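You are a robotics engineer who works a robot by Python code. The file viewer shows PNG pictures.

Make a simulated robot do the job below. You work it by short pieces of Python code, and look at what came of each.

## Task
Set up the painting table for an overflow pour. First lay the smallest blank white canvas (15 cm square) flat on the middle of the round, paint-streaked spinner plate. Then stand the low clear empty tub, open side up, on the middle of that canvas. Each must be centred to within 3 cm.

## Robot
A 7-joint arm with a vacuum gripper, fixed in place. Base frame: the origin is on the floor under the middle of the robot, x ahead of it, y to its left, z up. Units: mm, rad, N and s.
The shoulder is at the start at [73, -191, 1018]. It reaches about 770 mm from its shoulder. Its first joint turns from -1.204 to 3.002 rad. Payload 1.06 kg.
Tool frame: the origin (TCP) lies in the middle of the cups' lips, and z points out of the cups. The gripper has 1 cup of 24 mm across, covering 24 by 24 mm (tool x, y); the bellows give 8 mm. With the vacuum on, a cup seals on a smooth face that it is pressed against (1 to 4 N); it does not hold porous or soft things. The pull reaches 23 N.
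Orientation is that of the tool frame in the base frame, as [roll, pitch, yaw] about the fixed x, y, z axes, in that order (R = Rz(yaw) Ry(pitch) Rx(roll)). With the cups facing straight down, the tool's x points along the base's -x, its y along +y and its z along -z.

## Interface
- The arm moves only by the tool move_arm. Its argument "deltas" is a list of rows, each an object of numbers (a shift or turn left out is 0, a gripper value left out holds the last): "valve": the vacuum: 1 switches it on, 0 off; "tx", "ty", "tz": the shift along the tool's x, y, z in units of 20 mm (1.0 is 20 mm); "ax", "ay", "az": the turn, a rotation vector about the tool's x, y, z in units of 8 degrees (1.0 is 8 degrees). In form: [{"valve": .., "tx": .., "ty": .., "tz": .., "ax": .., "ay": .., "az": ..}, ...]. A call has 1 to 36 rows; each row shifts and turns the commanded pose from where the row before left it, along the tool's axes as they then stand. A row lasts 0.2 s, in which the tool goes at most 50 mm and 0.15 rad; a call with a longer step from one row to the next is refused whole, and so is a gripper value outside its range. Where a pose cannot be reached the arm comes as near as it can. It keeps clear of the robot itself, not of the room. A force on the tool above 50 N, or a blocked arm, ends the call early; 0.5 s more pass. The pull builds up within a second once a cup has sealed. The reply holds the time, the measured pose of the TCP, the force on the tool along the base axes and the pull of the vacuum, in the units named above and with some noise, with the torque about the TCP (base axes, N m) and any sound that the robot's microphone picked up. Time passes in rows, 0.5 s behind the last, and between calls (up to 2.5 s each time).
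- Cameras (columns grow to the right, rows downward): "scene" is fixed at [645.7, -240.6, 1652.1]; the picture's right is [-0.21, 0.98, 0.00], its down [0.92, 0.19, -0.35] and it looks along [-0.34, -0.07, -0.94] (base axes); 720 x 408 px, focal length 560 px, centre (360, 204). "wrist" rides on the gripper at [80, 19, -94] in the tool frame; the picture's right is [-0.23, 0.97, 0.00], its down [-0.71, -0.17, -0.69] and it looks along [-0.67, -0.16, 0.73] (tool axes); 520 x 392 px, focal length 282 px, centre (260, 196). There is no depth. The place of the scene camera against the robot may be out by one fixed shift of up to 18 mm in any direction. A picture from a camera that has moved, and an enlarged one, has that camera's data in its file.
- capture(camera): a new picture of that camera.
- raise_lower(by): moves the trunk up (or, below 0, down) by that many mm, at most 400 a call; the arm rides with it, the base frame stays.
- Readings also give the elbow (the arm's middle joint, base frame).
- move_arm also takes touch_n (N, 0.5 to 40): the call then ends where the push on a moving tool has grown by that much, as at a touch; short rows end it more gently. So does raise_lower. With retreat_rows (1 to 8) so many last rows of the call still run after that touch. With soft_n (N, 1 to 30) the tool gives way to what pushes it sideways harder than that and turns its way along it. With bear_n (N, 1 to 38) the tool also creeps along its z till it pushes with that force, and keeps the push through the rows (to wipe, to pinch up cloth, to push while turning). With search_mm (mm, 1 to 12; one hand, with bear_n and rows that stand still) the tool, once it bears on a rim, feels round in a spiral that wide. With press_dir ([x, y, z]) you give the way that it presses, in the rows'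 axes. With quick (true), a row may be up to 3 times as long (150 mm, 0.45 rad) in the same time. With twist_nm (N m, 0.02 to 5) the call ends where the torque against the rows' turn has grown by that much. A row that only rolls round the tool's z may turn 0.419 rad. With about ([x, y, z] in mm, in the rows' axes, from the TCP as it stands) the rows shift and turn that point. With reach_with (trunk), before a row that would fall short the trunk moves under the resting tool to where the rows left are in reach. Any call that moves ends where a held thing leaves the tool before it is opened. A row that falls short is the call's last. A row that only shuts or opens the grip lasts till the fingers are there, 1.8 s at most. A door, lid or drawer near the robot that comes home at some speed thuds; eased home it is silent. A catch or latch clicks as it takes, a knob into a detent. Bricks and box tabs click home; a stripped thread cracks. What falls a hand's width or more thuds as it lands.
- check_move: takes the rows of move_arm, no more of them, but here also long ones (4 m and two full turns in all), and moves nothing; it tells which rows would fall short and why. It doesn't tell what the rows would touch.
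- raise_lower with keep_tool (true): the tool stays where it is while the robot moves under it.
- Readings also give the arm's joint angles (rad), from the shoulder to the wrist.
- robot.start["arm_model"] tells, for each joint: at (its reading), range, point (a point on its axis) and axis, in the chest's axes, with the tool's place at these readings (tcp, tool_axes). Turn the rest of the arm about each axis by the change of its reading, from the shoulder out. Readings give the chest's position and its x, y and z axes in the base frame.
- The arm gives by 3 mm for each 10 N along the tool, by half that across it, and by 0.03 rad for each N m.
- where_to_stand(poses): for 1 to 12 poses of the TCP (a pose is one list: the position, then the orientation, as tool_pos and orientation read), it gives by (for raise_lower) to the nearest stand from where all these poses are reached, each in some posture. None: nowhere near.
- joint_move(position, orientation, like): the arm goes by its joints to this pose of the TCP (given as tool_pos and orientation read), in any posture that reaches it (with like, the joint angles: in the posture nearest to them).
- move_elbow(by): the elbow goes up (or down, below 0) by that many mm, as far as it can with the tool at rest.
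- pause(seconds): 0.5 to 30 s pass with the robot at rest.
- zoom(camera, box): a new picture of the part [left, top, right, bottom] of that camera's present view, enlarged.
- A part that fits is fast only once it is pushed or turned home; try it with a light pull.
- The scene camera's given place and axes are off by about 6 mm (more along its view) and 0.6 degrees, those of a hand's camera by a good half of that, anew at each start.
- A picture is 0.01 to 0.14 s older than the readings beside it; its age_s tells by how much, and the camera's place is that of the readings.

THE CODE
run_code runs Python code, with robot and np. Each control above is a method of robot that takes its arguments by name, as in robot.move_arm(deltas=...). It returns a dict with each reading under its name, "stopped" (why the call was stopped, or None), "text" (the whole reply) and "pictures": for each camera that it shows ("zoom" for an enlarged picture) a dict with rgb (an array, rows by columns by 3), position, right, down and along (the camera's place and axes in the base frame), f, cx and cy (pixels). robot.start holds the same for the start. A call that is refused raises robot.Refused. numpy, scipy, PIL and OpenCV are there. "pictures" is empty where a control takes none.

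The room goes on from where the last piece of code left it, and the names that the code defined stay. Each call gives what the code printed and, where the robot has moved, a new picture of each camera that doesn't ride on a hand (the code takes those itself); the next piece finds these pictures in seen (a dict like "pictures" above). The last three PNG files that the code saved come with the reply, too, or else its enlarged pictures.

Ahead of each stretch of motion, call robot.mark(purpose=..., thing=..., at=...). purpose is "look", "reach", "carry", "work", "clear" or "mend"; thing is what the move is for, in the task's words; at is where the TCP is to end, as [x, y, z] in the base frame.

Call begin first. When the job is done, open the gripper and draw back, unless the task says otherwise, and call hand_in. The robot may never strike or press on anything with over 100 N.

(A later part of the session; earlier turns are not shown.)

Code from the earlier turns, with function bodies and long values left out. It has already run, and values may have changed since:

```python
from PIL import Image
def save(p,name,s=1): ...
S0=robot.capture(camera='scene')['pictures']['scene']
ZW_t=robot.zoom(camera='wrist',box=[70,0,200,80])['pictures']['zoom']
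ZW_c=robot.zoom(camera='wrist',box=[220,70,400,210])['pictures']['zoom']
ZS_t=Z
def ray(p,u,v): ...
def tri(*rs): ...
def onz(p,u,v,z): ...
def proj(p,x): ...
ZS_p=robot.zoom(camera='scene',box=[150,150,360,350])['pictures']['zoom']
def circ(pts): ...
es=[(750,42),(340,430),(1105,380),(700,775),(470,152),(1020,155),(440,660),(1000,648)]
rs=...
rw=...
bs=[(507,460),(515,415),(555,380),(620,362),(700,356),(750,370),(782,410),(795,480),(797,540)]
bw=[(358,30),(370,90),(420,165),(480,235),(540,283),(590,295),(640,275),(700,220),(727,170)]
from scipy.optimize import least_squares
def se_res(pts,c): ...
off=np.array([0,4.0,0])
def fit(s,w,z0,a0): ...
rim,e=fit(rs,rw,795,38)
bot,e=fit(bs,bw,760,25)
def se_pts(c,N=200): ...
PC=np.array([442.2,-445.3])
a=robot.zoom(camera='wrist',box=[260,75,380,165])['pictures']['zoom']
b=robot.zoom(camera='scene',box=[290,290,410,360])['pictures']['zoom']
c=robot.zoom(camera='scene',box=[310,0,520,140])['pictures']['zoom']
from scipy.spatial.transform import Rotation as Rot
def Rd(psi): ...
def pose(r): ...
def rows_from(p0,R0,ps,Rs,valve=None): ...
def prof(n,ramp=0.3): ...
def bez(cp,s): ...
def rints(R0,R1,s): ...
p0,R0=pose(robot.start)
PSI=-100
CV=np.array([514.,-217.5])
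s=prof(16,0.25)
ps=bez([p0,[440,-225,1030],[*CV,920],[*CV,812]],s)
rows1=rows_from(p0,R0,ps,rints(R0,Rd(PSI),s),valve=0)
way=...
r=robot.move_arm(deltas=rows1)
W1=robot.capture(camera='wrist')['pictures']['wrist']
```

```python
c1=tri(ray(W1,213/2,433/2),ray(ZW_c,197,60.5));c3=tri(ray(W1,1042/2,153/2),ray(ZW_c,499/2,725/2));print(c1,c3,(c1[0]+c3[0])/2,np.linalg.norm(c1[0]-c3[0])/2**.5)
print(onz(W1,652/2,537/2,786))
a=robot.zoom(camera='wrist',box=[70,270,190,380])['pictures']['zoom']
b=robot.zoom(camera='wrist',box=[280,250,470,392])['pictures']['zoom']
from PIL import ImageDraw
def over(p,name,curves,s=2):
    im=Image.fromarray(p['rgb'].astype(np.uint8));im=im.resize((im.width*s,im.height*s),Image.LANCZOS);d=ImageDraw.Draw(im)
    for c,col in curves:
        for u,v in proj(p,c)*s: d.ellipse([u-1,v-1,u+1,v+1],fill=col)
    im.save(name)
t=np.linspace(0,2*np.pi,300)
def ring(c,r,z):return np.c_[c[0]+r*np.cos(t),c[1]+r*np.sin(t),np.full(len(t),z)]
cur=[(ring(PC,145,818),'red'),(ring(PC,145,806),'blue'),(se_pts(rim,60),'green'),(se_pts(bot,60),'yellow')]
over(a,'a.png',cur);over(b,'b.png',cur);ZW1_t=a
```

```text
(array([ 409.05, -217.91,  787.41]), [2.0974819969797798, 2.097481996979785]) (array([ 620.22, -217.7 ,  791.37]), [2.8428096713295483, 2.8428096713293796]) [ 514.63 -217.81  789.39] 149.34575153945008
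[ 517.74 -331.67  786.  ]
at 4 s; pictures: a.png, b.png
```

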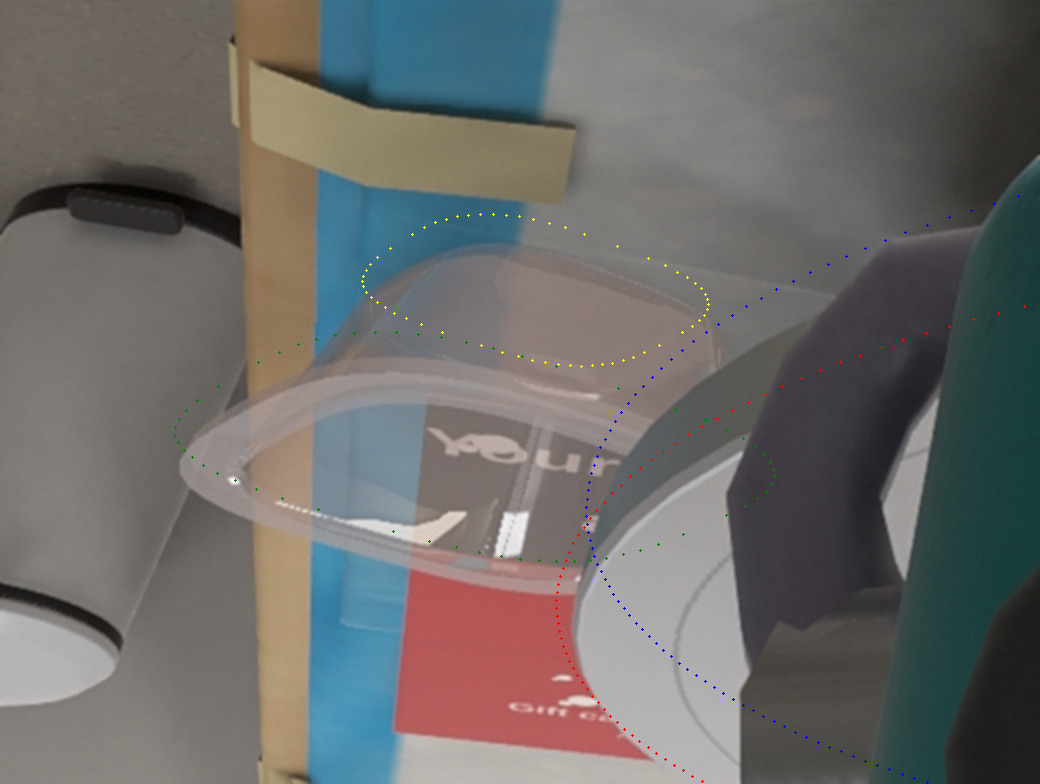

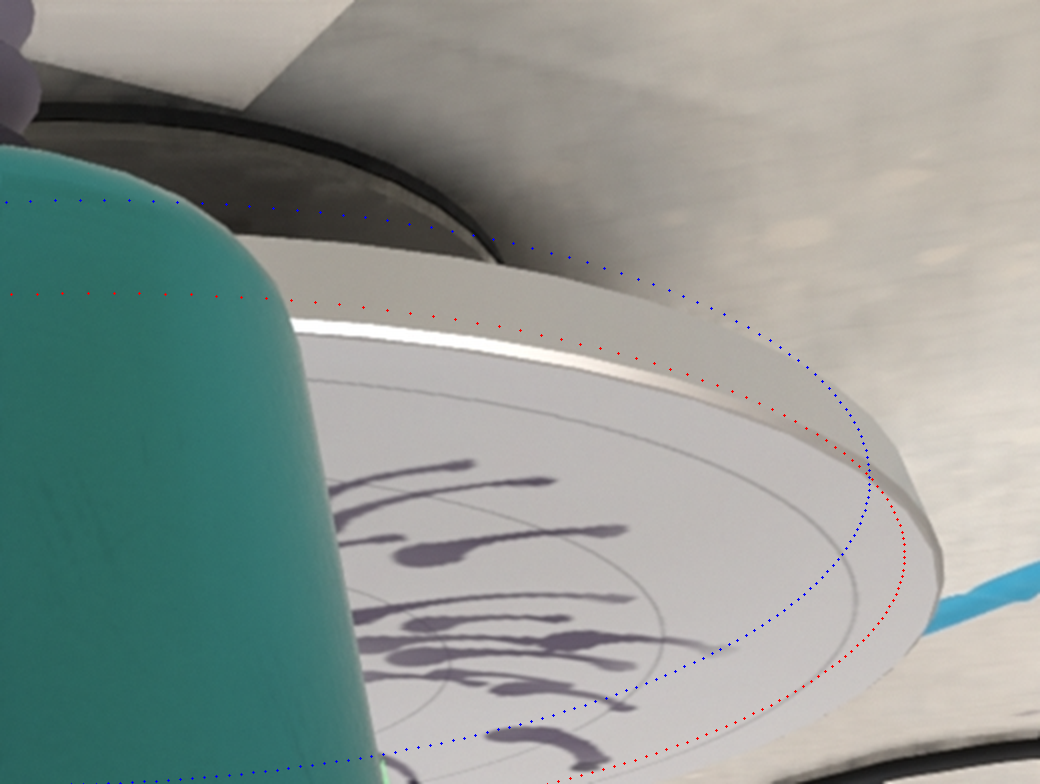

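```python
r1=r
p,R=pose(r)
ps=[[513.5,-216.3,806],[514,-217,801],[514.3,-217.6,797]]+[[514.3,-217.6,z] for z in np.arange(794,779,-2.5)]
r=robot.move_arm(deltas=rows_from(p,R,ps,[R]*len(ps),valve=1),touch_n=2.5);print(r['text'])
W2=robot.capture(camera='wrist')['pictures']['wrist'];save(W2,'a.png',2);r2=r
```

```text
time_s: 5.8
tool_pos: [515.0, -217.1, 789.6]
orientation: [3.138, -0.004, 1.395]
wrist_force: [0.6, 0.3, 0.0]
wrist_torque: [-0.05, 0.02, 0.02]
pull: 22.9
joint angles: [-0.623, 2.456, 0.747, 1.414, -1.14, 1.084, -0.901]
elbow: [308.5, -366.8, 1093.3]
joints allow a turn about the tool's z of: [4.014, -2.094]
trunk travel left (down, up): [-312.0, 180.0]
chest position: [55.3, -0.3, 1028.8]
chest axes: [[0.8463, 0.0, -0.5328], [0.0, 1.0, 0.0], [0.5328, 0.0, 0.8463]]
stopped in row 8: the force on the tool changed by as much as was asked; the commanded pose now lies on the row's line, as far along as the tool got
at 6 s; pictures: scene, a.png
```

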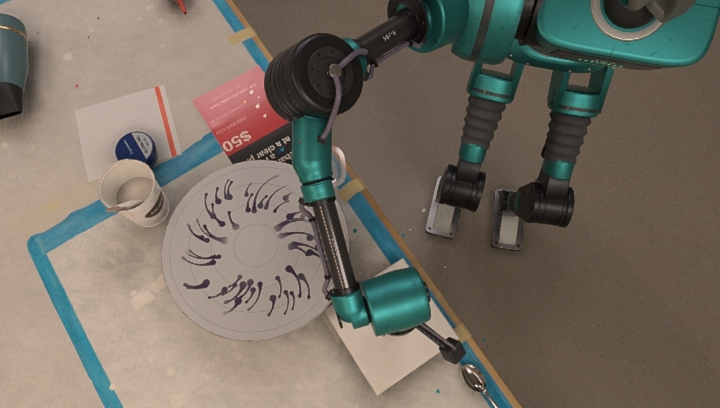

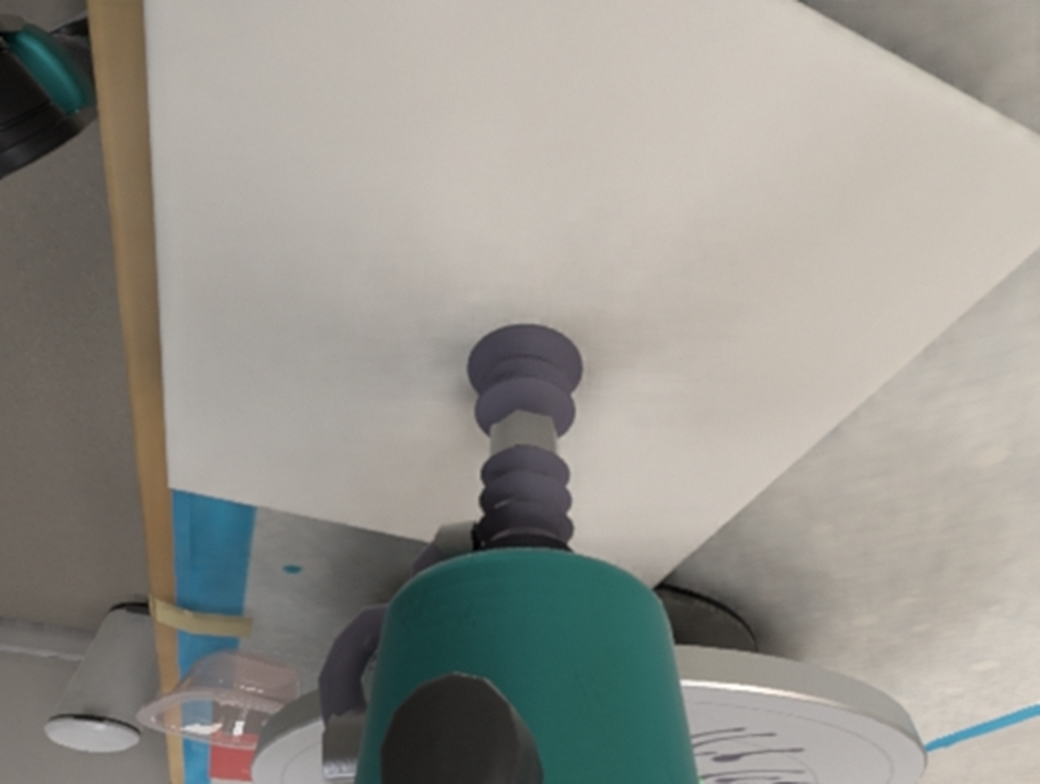

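```python
p,R=pose(r)
PC=np.array([442.5,-446.])
tgt=np.r_[PC+[0.5,0.5],864]
ps=[p+d for d in np.array([[0.3,1,3],[2,6,7],[4,13,12],[5.5,18,23],[6,19,41],[5.5,18,61],[3,10,80]])]
n=10;tt=(np.arange(n)+.5)/n;v=np.sin(np.minimum(1,(1-tt)/0.4)*np.pi/2)*np.minimum(1,0.7+tt*1.5);s=np.cumsum(v)/v.sum()
ps+=list(bez([ps[-1],ps[-1]+[-10,-32,35],tgt+[12,40,40],tgt],s))
cn=np.array([[-106,0],[0,106],[106,0],[0,-106.]])
for q in ps: print(q, round(np.linalg.norm(q[:2]+cn-PC,axis=1).min()-145,1))
rows=rows_from(p,R,ps,rints(R,Rd(PSI),np.linspace(0,1,len(ps))),valve=1)
print(robot.check_move(deltas=rows)['text'])
robot.mark(purpose='carry',thing='smallest blank white canvas',at=[tgt[0],tgt[1],851])
r=robot.move_arm(deltas=rows);print(r['text']);r3=r
W3=robot.capture(camera='wrist')['pictures']['wrist'];over(W3,'a.png',[(ring(PC,145,821),'red')])
```

```text
[ 515.3 -216.1  792.6] -1.3
[ 517.  -211.1  796.6] 3.9
[ 519.  -204.1  801.6] 11.0
[ 520.5 -199.1  812.6] 16.0
[ 521.  -198.1  830.6] 17.2
[ 520.5 -199.1  850.6] 16.0
[ 518.  -207.1  869.6] 7.8
[ 511.72 -227.04  881.93] -12.5
[ 503.22 -253.89  889.45] -39.6
[ 493.78 -283.7   893.56] -68.8
[ 484.27 -313.75  894.96] -95.7
[ 474.76 -343.82  894.09] -112.5
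[ 465.33 -373.76  890.9 ] -104.3
[ 456.23 -402.72  884.94] -80.8
[ 448.84 -426.42  876.55] -58.3
[ 444.37 -440.98  867.95] -44.0
[ 443.  -445.5  864. ] -39.5
every row is in reach
time_s: 9.7
tool_pos: [444.1, -446.3, 866.3]
orientation: [-3.14, 0.0, 1.396]
wrist_force: [0.5, -0.6, -1.1]
wrist_torque: [0.04, -0.02, 0.03]
pull: 22.7
joint angles: [-0.225, 1.885, 0.625, 1.363, -1.314, 1.442, -1.414]
elbow: [165.4, -474.7, 1080.5]
joints allow a turn about the tool's z of: [4.363, -1.571]
trunk travel left (down, up): [-312.0, 180.0]
chest position: [55.4, -0.3, 1028.6]
chest axes: [[0.8461, 0.0, -0.5331], [0.0, 1.0, 0.0], [0.5331, 0.0, 0.8461]]
at 10 s; pictures: scene, a.png
```

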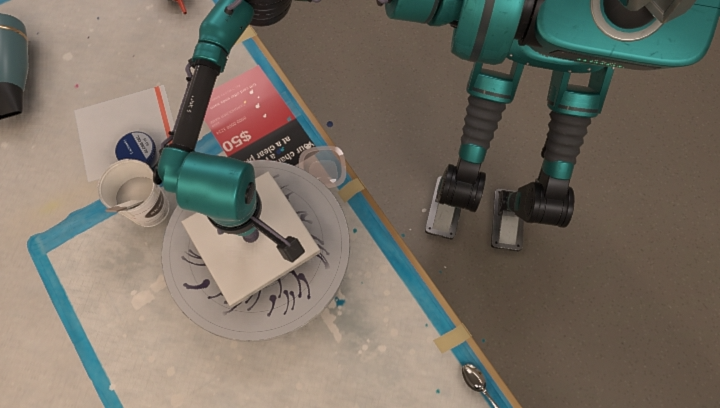

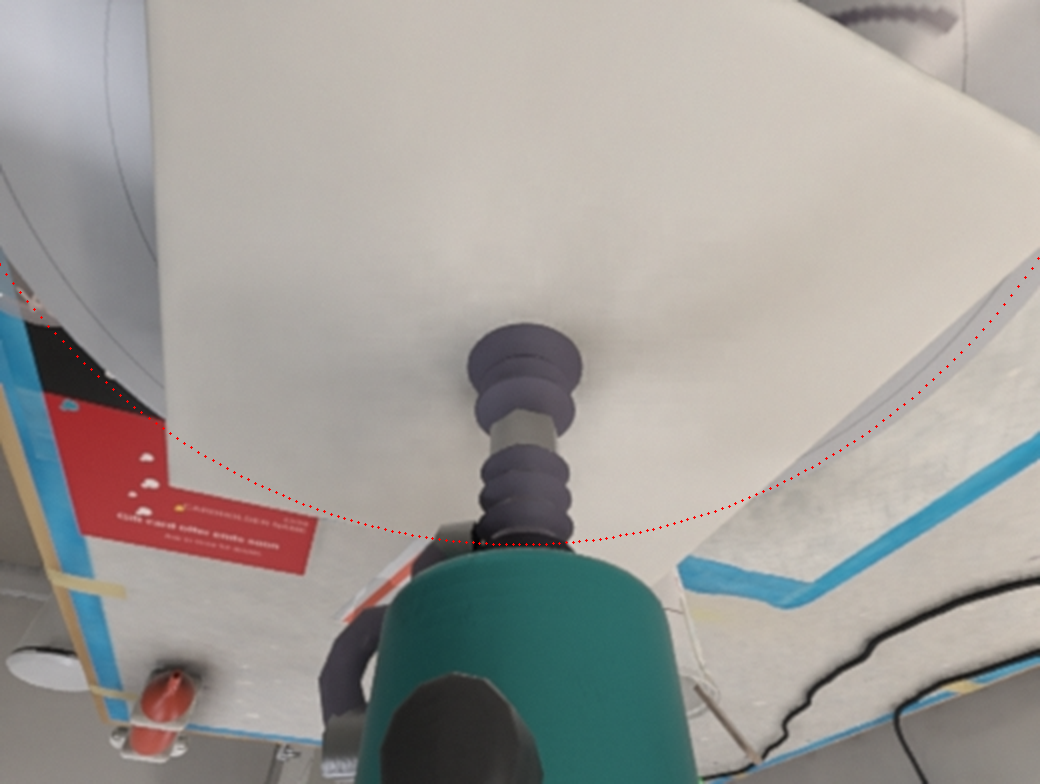

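```python
Z3=robot.zoom(camera='scene',box=[150,150,360,350])['pictures']['zoom'];save(Z3,'a.png',2)
Z3b=robot.zoom(camera='scene',box=[190,195,320,270])['pictures']['zoom'];save(Z3b,'b.png',2)
```

```text
at 10 s; pictures: a.png, b.png
```

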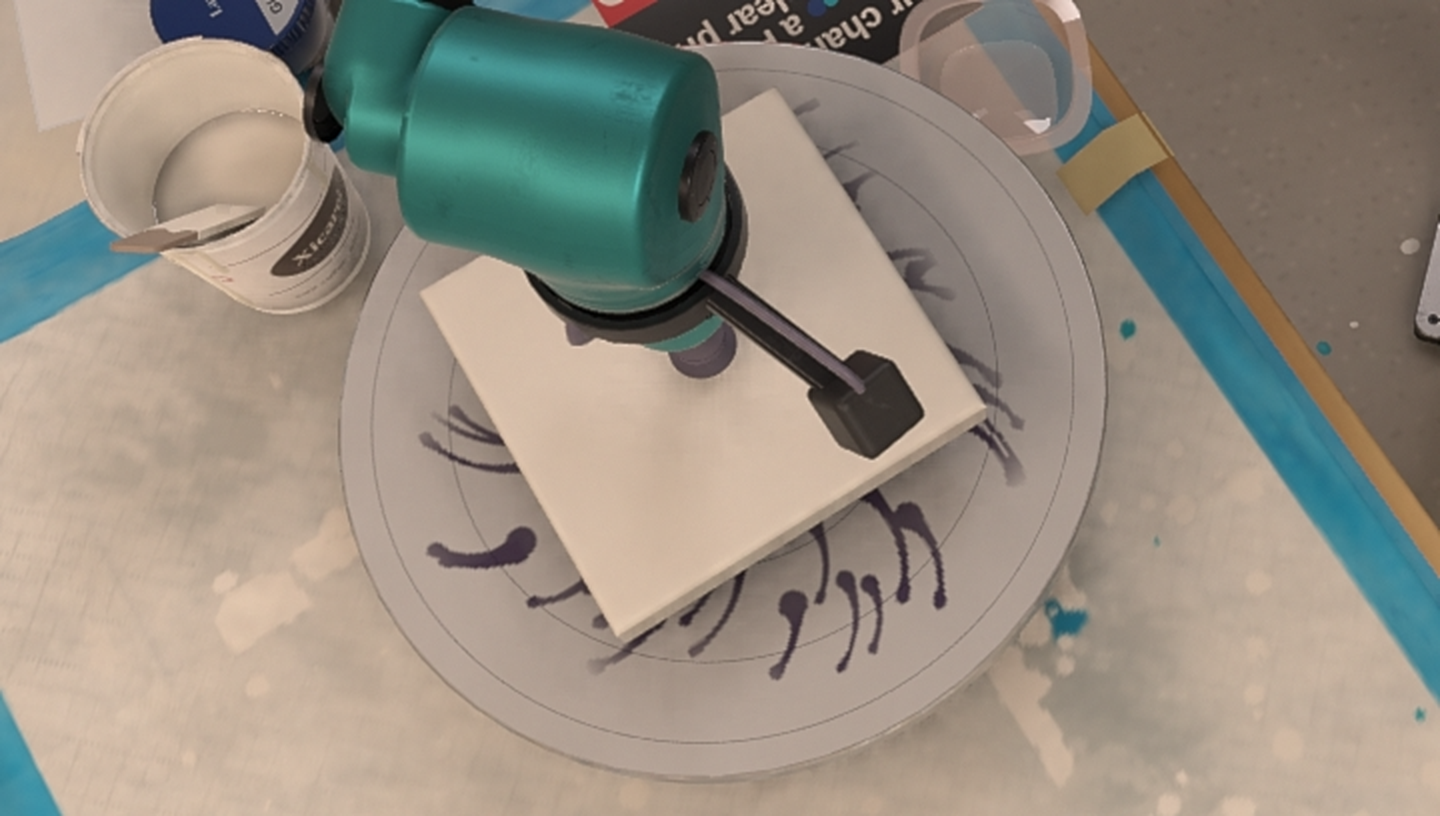

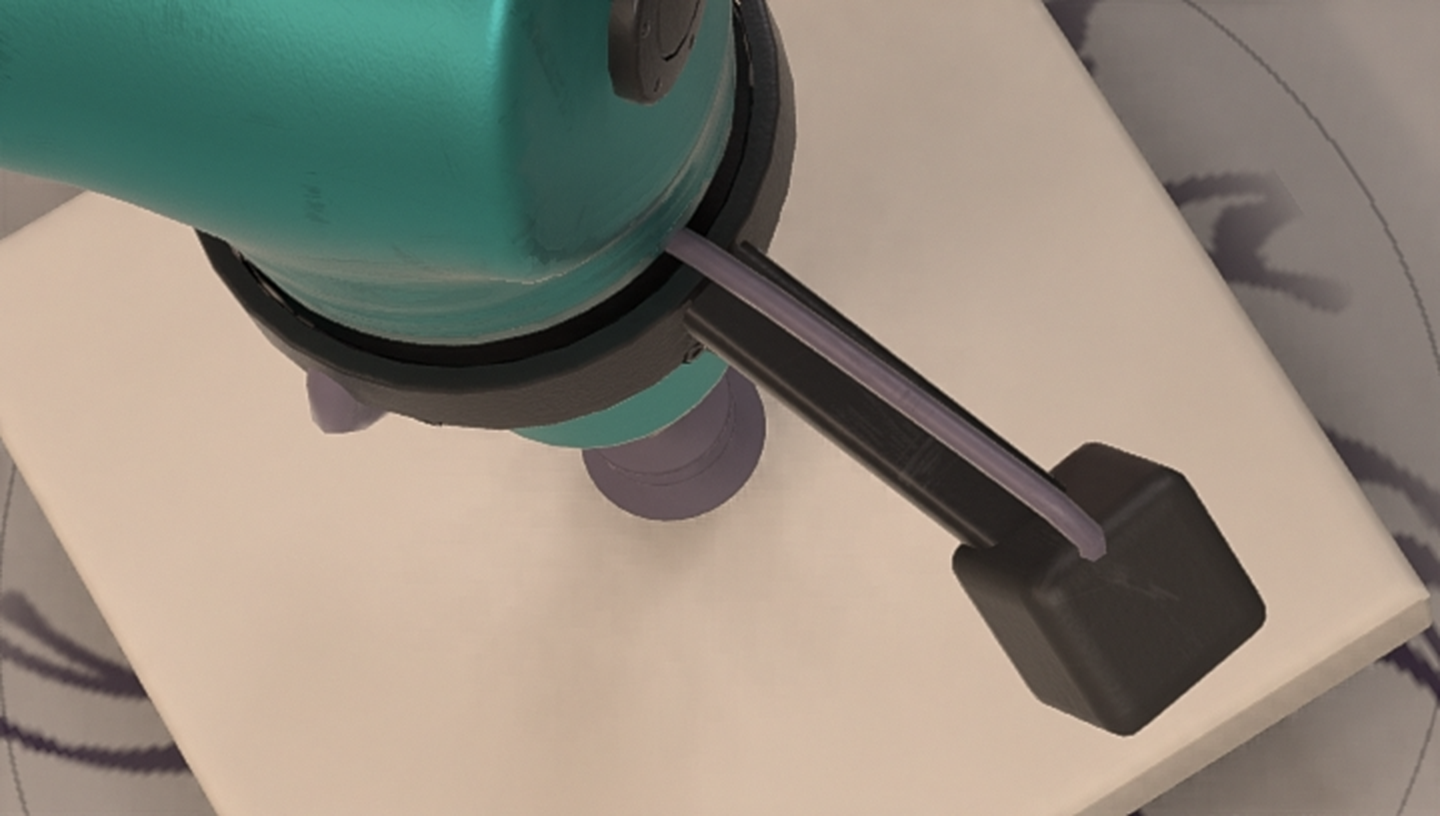

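```python
cs=np.array([onz(Z3,u/2,v/2,866) for u,v in [(775,88),(986,409),(619,635),(419,292)]]);print(cs,cs.mean(0),[np.linalg.norm(cs[i]-cs[i-1]) for i in range(4)])
print(circ([onz(ZS_p,u/2,v/2,821) for u,v in es]))
print('cup',circ([onz(Z3b,u/2,v/2,866.3) for u,v in [(583,455),(610,500),(668,520),(730,498),(765,435),(750,385)]]))
def totool(rr,o,d):
    p,R=pose(rr);return R.T@(o-p),R.T@d
cz=dict(S0);sc=408/140;cz['f']=S0['f']*sc;cz['cx']=360+(360-415)*sc;cz['cy']=204+(204-70)*sc
print(tri(totool(robot.start,*ray(cz,1040/2,425/2)),totool(r3,*ray(Z3b,340/2,415/2))))
```

```text
[[ 337.69 -448.61  866.  ]
 [ 442.5  -342.54  866.  ]
 [ 546.76 -447.36  866.  ]
 [ 442.25 -553.72  866.  ]] [ 442.3  -448.06  866.  ] [np.float64(148.2589948206242), np.float64(149.114952409468), np.float64(147.83499749976292), np.float64(149.11462238879218)]
(array([ 442.47, -446.08]), np.float64(143.34727482595179), np.float64(1.817837430442438))
cup (array([ 440.92, -447.54]), np.float64(12.208546437448446), np.float64(0.17559990686139493))
(array([  -3.16,   34.52, -115.95]), [0.9080167478814487, 0.9080167478814462])
at 10 s; pictures: none, as the robot has not moved
```

```python
p,R=pose(r)
ps=[p+[0,1,-4.5],p+[0,2,-9]]+[p+[0,2,-d] for d in np.arange(11.5,27,2.5)]
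r=robot.move_arm(deltas=rows_from(p,R,ps,[R]*len(ps),valve=1),touch_n=2.5);print(r['text']);r4=r
W4=robot.capture(camera='wrist')['pictures']['wrist'];save(W4,'a.png',2)
```

```text
time_s: 11.6
tool_pos: [444.5, -444.1, 850.3]
orientation: [-3.14, 0.0, 1.394]
wrist_force: [-1.8, 0.4, -0.1]
wrist_torque: [-0.03, -0.04, -0.01]
pull: 22.8
joint angles: [-0.257, 1.885, 0.613, 1.377, -1.312, 1.395, -1.405]
elbow: [167.0, -472.8, 1075.4]
joints allow a turn about the tool's z of: [4.887, -1.571]
trunk travel left (down, up): [-312.0, 181.0]
chest position: [55.3, -0.3, 1028.6]
chest axes: [[0.8461, 0.0, -0.533], [0.0, 1.0, 0.0], [0.533, 0.0, 0.8461]]
stopped in row 7: the force on the tool changed by as much as was asked; the commanded pose now lies on the row's line, as far along as the tool got
at 12 s; pictures: scene, a.png
```

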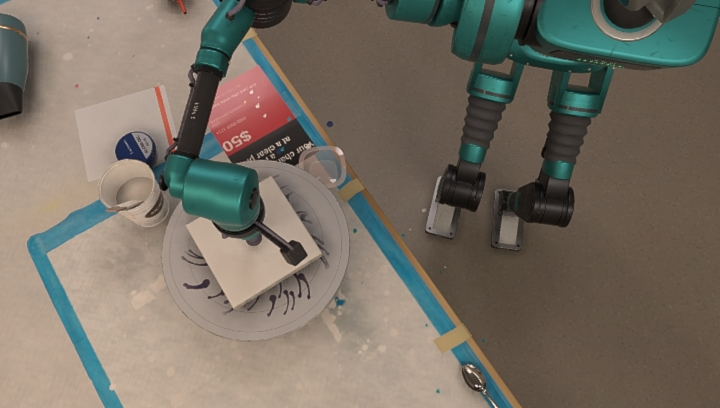

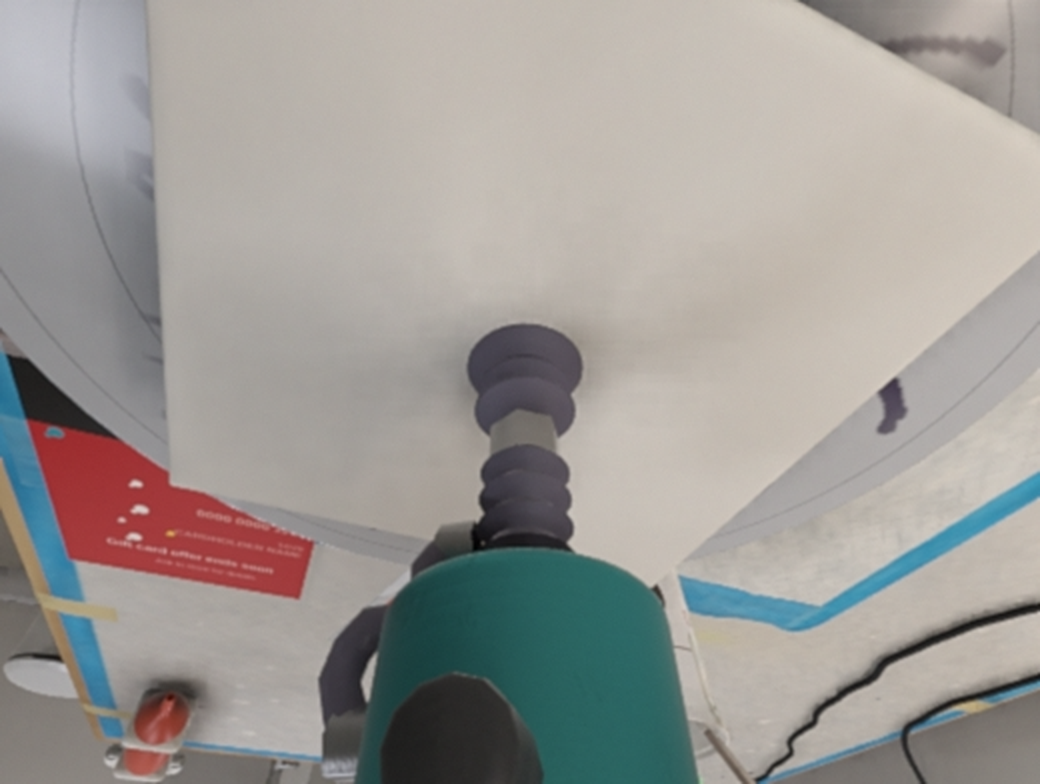

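```python
p,R=pose(r)
TB=np.array([279.,-379.5])
robot.mark(purpose='clear',thing='smallest blank white canvas',at=list(p+[0,0,16]))
ps=[p,p,p+[0,0,4],p+[0,0,16]]
n=11;tt=(np.arange(n)+.5)/n;v=np.sin(np.minimum(1,(1-tt)/0.4)*np.pi/2)*np.minimum(1,0.6+tt*1.8);s=np.cumsum(v)/v.sum()
ps2=list(bez([ps[-1],ps[-1]+[-10,4,50],[TB[0]+10,TB[1]-4,915],[*TB,880],[*TB,822]],s))
print(np.array(ps2))
rows=rows_from(p,R,ps+ps2,[R]*(4+n),valve=0)
print(robot.check_move(deltas=rows)['text'])
r=robot.move_arm(deltas=rows[:4]);print(r['text'])
if r['pull']<2 and not r['stopped']:
    robot.mark(purpose='reach',thing='low clear empty tub',at=[*TB,761])
    r=robot.move_arm(deltas=rows[4:]);print(r['text'])
r5=r
W5=robot.capture(camera='wrist')['pictures']['wrist'];save(W5,'a.png',2)
ZW5=robot.zoom(camera='wrist',box=[160,40,360,200])['pictures']['zoom'];save(ZW5,'b.png',2)
ZS5=robot.zoom(camera='scene',box=[230,90,400,210])['pictures']['zoom'];save(ZS5,'c.png',2)
```

```text
[[ 435.55 -440.59  881.42]
 [ 417.34 -433.47  892.54]
 [ 393.27 -424.09  899.28]
 [ 368.47 -414.42  901.58]
 [ 343.62 -404.73  899.99]
 [ 319.43 -395.3   893.82]
 [ 297.75 -386.84  880.92]
 [ 284.02 -381.47  860.6 ]
 [ 279.69 -379.77  840.37]
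 [ 279.03 -379.51  826.75]
 [ 279.   -379.5   822.  ]]
every row is in reach
time_s: 13.0
tool_pos: [443.1, -444.4, 866.5]
orientation: [3.141, 0.0, 1.396]
wrist_force: [0.0, 0.2, 0.3]
wrist_torque: [-0.02, 0.03, 0.0]
pull: 0.0
joint angles: [-0.216, 1.887, 0.616, 1.372, -1.311, 1.436, -1.407]
elbow: [167.9, -477.2, 1081.5]
joints allow a turn about the tool's z of: [4.887, -1.571]
trunk travel left (down, up): [-312.0, 181.0]
chest position: [55.3, -0.2, 1028.6]
chest axes: [[0.8461, 0.0, -0.533], [0.0, 1.0, -0.0001], [0.533, 0.0001, 0.8461]]
time_s: 15.4
tool_pos: [277.4, -379.6, 821.6]
orientation: [-3.14, 0.0, 1.394]
wrist_force: [0.7, 0.2, 0.5]
wrist_torque: [0.02, -0.02, -0.02]
pull: 0.1
joint angles: [-0.239, 1.213, 0.941, 2.131, -1.726, 1.794, -1.127]
elbow: [23.8, -480.6, 946.2]
joints allow a turn about the tool's z of: [4.189, -1.745]
trunk travel left (down, up): [-312.0, 181.0]
chest position: [55.3, -0.3, 1028.8]
chest axes: [[0.8462, 0.0, -0.5328], [0.0, 1.0, 0.0], [0.5328, 0.0, 0.8462]]
at 15 s; pictures: scene, a.png, b.png, c.png
```

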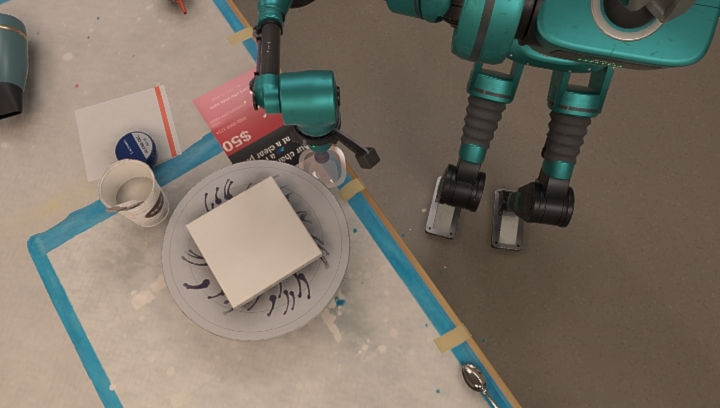

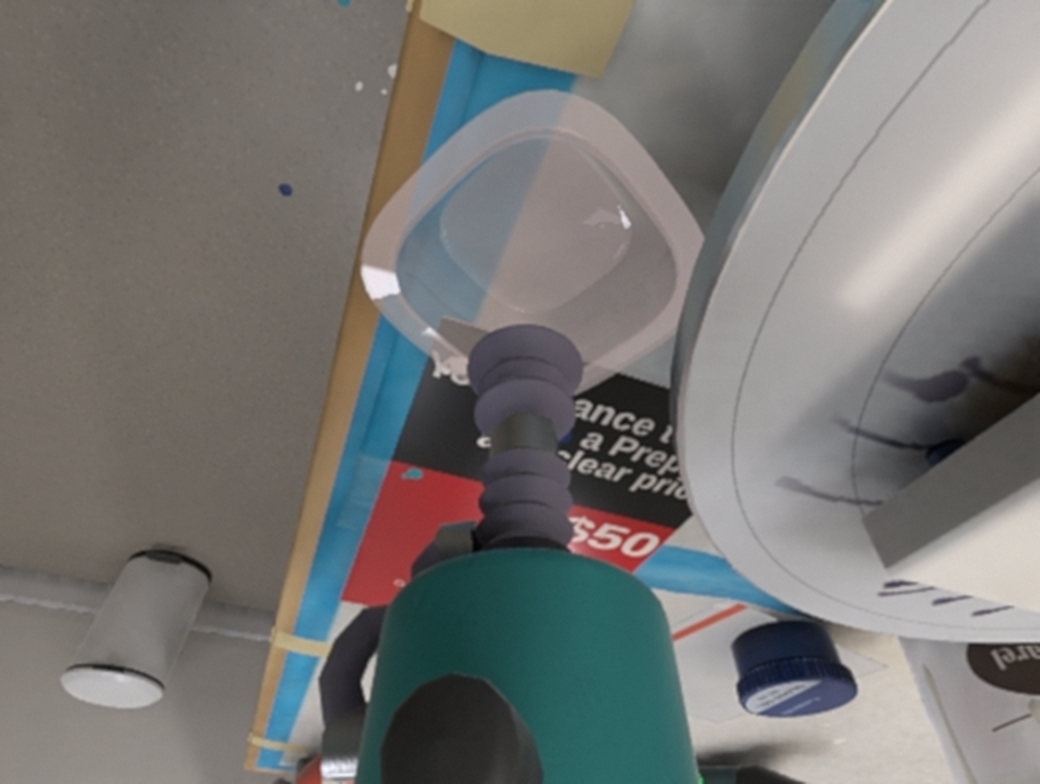

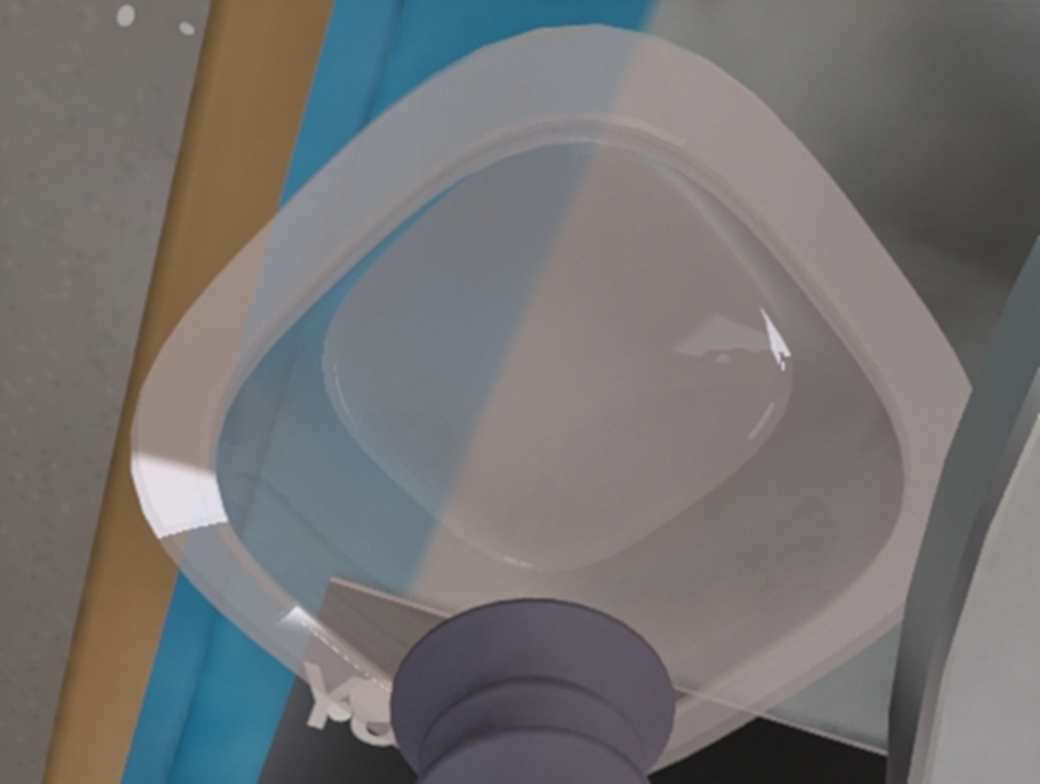

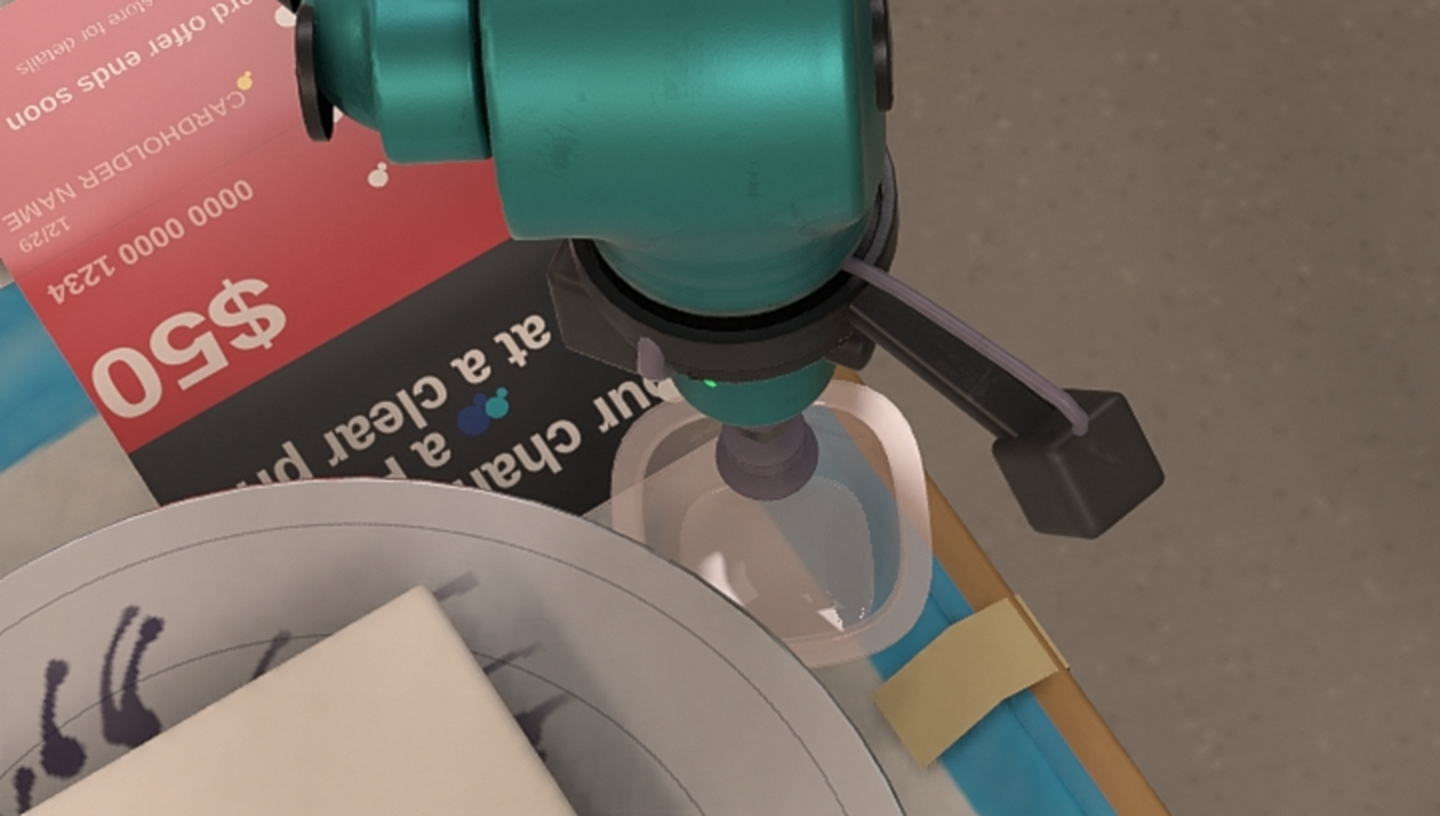

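```python
cupS=circ([onz(ZS5,u/2,v/2,821.6) for u,v in [(716,455),(730,486),(767,500),(803,484),(818,452)]]);print('cupS',cupS)
cupW=circ([onz(ZW5,u/2,v/2,821.6) for u,v in [(391,705),(420,640),(480,605),(535,598),(600,612),(655,655),(674,712)]]);print('cupW',cupW)
p,R=pose(r5)
bS=np.r_[p[:2]-cupS[0],0];bW=np.r_[p[:2]-cupW[0],0];print(bS,bW)
rw5=[(132,450),(150,370),(210,283),(290,195),(390,105),(480,48),(590,25),(690,50),(770,110),(860,220),(940,335),(160,538),(220,610),(290,668),(740,728),(850,660)]
bw5=[(324,360),(345,300),(400,235),(350,430),(420,505),(490,555),(545,570),(610,555),(690,500),(760,440),(792,380)]
def fit2(s,w,z0,a0):
    def f(c):
        pts=np.array([onz(ZS_t,u/2,v/2,c[0])+bS for u,v in s]+[onz(ZW5,u/2,v/2,c[0])+bW for u,v in w])
        return se_res(pts,c[1:])
    r=least_squares(f,[z0,280,-380,a0,a0,0.3,3.2]);return r.x,np.abs(r.fun).max()
rim2,e=fit2(rs,rw5,786,39);print(rim2,e);bot2,e=fit2(bs,bw5,761,25);print(bot2,e)
pe=np.array([onz(ZS5,u/2,v/2,821)+bS for u,v in [(500,493),(600,523),(680,565),(750,618),(810,675),(860,745)]]);print(np.linalg.norm(pe[:,:2]-p[:2],axis=1))
pcS=circ([onz(ZS_p,u/2,v/2,821)+bS for u,v in es]);print(pcS, np.linalg.norm(se_pts(rim2)[:,:2]-pcS[0],axis=1).min())
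print('box corner',tri(totool(robot.start,*ray(cz,847/2,742/2)),totool(r5,*ray(ZS5,565/2,347/2))))
```

```text
cupS (array([ 276.67, -382.08]), np.float64(12.202653103047213), np.float64(0.17787167565712103))
cupW (array([ 279.9 , -379.26]), np.float64(12.558616010549203), np.float64(0.12638787315963285))
[0.73 2.48 0.  ] [-2.5  -0.34  0.  ]
[ 788.1   281.2  -379.44   39.26   39.45    0.32    3.24] 0.8353609543084985
[ 761.13  280.87 -380.09   24.88   24.48    0.32    3.16] 0.4507819215223847
[64.4  43.31 35.17 42.7  58.23 78.28]
(array([ 443.2, -443.6]), np.float64(143.3472748259529), np.float64(1.8178374304438307)) 129.42303210115574
box corner (array([-39.04,  16.95, -62.69]), [1.1881341411467325, 1.188134141146734])
at 15 s; pictures: none, as the robot has not moved
```

```python
p,R=pose(r)
zs=list(np.arange(817,768,-4.8))+list(np.arange(766,752,-2.5))
ps=[[p[0]+1.0*min(1,(i+1)/6),p[1],z] for i,z in enumerate(zs)]
rows=rows_from(p,R,ps,[R]*len(ps),valve=1)
print(robot.check_move(deltas=rows)['text'])
r=robot.move_arm(deltas=rows,touch_n=2.5);print(r['text']);r6=r
W6=robot.capture(camera='wrist')['pictures']['wrist'];save(W6,'a.png',2)
ZS6=robot.zoom(camera='scene',box=[230,90,400,210])['pictures']['zoom'];save(ZS6,'c.png',2)
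```

```text
every row is in reach
time_s: 18.8
tool_pos: [279.8, -380.7, 763.7]
orientation: [-3.14, 0.0, 1.394]
wrist_force: [0.4, 0.5, -0.2]
wrist_torque: [-0.01, 0.01, 0.02]
pull: 22.6
joint angles: [-0.274, 1.19, 0.78, 2.1, -1.833, 1.623, -1.148]
elbow: [17.6, -479.9, 941.2]
joints allow a turn about the tool's z of: [4.189, -1.745]
trunk travel left (down, up): [-312.0, 180.0]
chest position: [55.3, -0.3, 1028.8]
chest axes: [[0.8462, 0.0, -0.5328], [0.0, 1.0, 0.0], [0.5328, 0.0, 0.8462]]
stopped in row 15: the force on the tool changed by as much as was asked; the commanded pose now lies on the row's line, as far along as the tool got
at 19 s; pictures: scene, a.png, c.png
```

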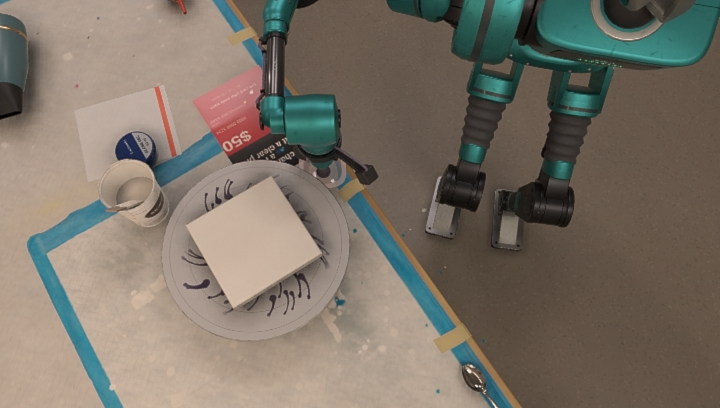

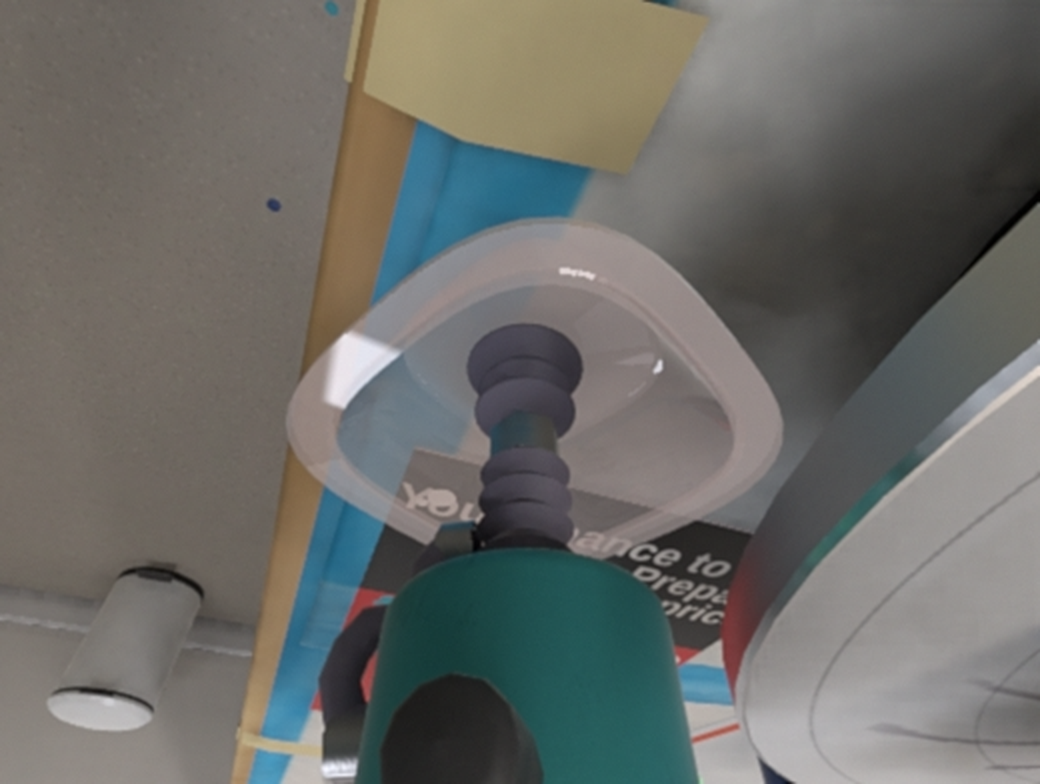

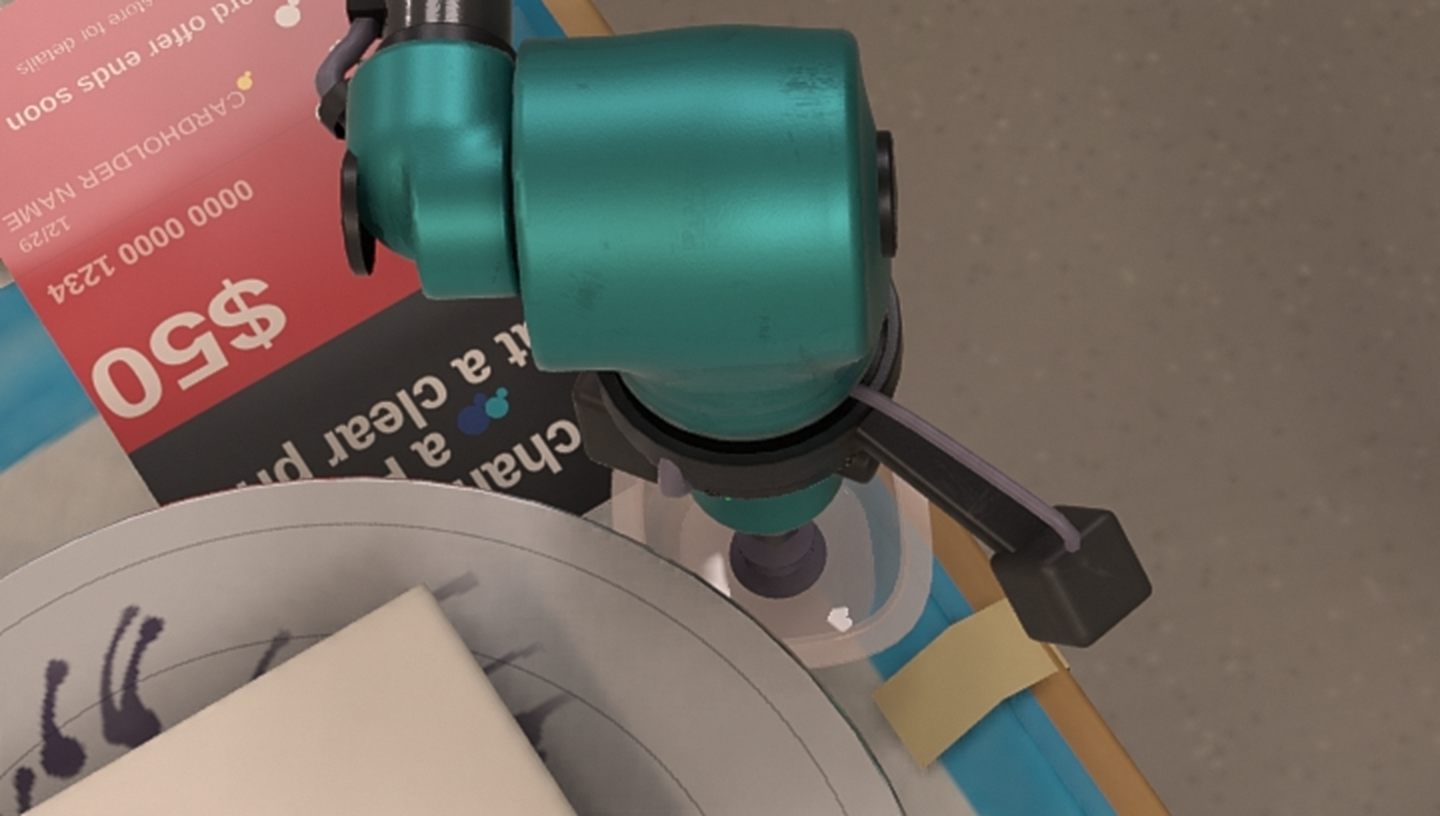

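```python
p,R=pose(r)
u=np.array([-0.93,0.367,0]);ez=np.array([0,0,1.])
ps=[p+u*a+ez*h for a,h in [(1.5,3),(8,5.5),(18,7.5),(26,12),(30,24),(30,44),(27,68),(20,92)]]
tgt=np.array([442.5,-444.3,864])
n=10;tt=(np.arange(n)+.5)/n;v=np.sin(np.minimum(1,(1-tt)/0.4)*np.pi/2);s=np.cumsum(v)/v.sum()
ps+=list(bez([ps[-1],ps[-1]-u*20+ez*52,tgt+u*45+ez*55,tgt],s))
rp=se_pts(rim2)[:,:2]-p[:2]
for q in ps: print(q, round(np.linalg.norm(q[:2]+rp-pcS[0],axis=1).min()-144,1))
rows=rows_from(p,R,ps,[R]*len(ps),valve=1)
c=robot.check_move(deltas=rows)['text'];print(c)
if 'every row is in reach' in c:
    robot.mark(purpose='carry',thing='low clear empty tub',at=[tgt[0],tgt[1],853])
    r=robot.move_arm(deltas=rows);print(r['text']);r7=r
    W7=robot.capture(camera='wrist')['pictures']['wrist'];save(W7,'a.png',2)
    Z7=robot.zoom(camera='scene',box=[150,150,360,350])['pictures']['zoom'];save(Z7,'b.png',2)
```

```text
[ 278.41 -380.15  766.7 ] -13.1
[ 272.36 -377.76  769.2 ] -6.6
[ 263.06 -374.09  771.2 ] 3.4
[ 255.62 -371.16  775.7 ] 11.4
[ 251.9  -369.69  787.7 ] 15.4
[ 251.9  -369.69  807.7 ] 15.4
[ 254.69 -370.79  831.7 ] 12.4
[ 261.2  -373.36  855.7 ] 5.4
[ 275.49 -378.96  875.94] -9.9
[ 296.06 -387.    888.87] -32.0
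[ 318.89 -395.92  896.45] -56.5
[ 342.57 -405.17  899.94] -81.9
[ 366.48 -414.51  899.77] -107.6
[ 390.1  -423.75  895.87] -132.9
[ 412.31 -432.44  887.88] -131.3
[ 429.48 -439.18  877.2 ] -114.7
[ 439.42 -443.09  867.76] -106.9
[ 442.5 -444.3  864. ] -105.5
every row is in reach
time_s: 22.8
tool_pos: [443.8, -442.5, 863.1]
orientation: [-3.14, 0.0, 1.396]
wrist_force: [0.1, 0.5, -0.5]
wrist_torque: [0.03, 0.0, 0.0]
pull: 22.9
joint angles: [-0.534, 1.813, 1.056, 1.372, -1.452, 1.546, -1.382]
elbow: [169.7, -479.9, 1048.4]
joints allow a turn about the tool's z of: [4.363, -1.571]
trunk travel left (down, up): [-312.0, 180.0]
chest position: [56.2, -0.1, 1028.4]
chest axes: [[0.8466, 0.0, -0.5323], [0.0, 1.0, 0.0], [0.5323, 0.0, 0.8466]]
at 23 s; pictures: scene, a.png, b.png
```

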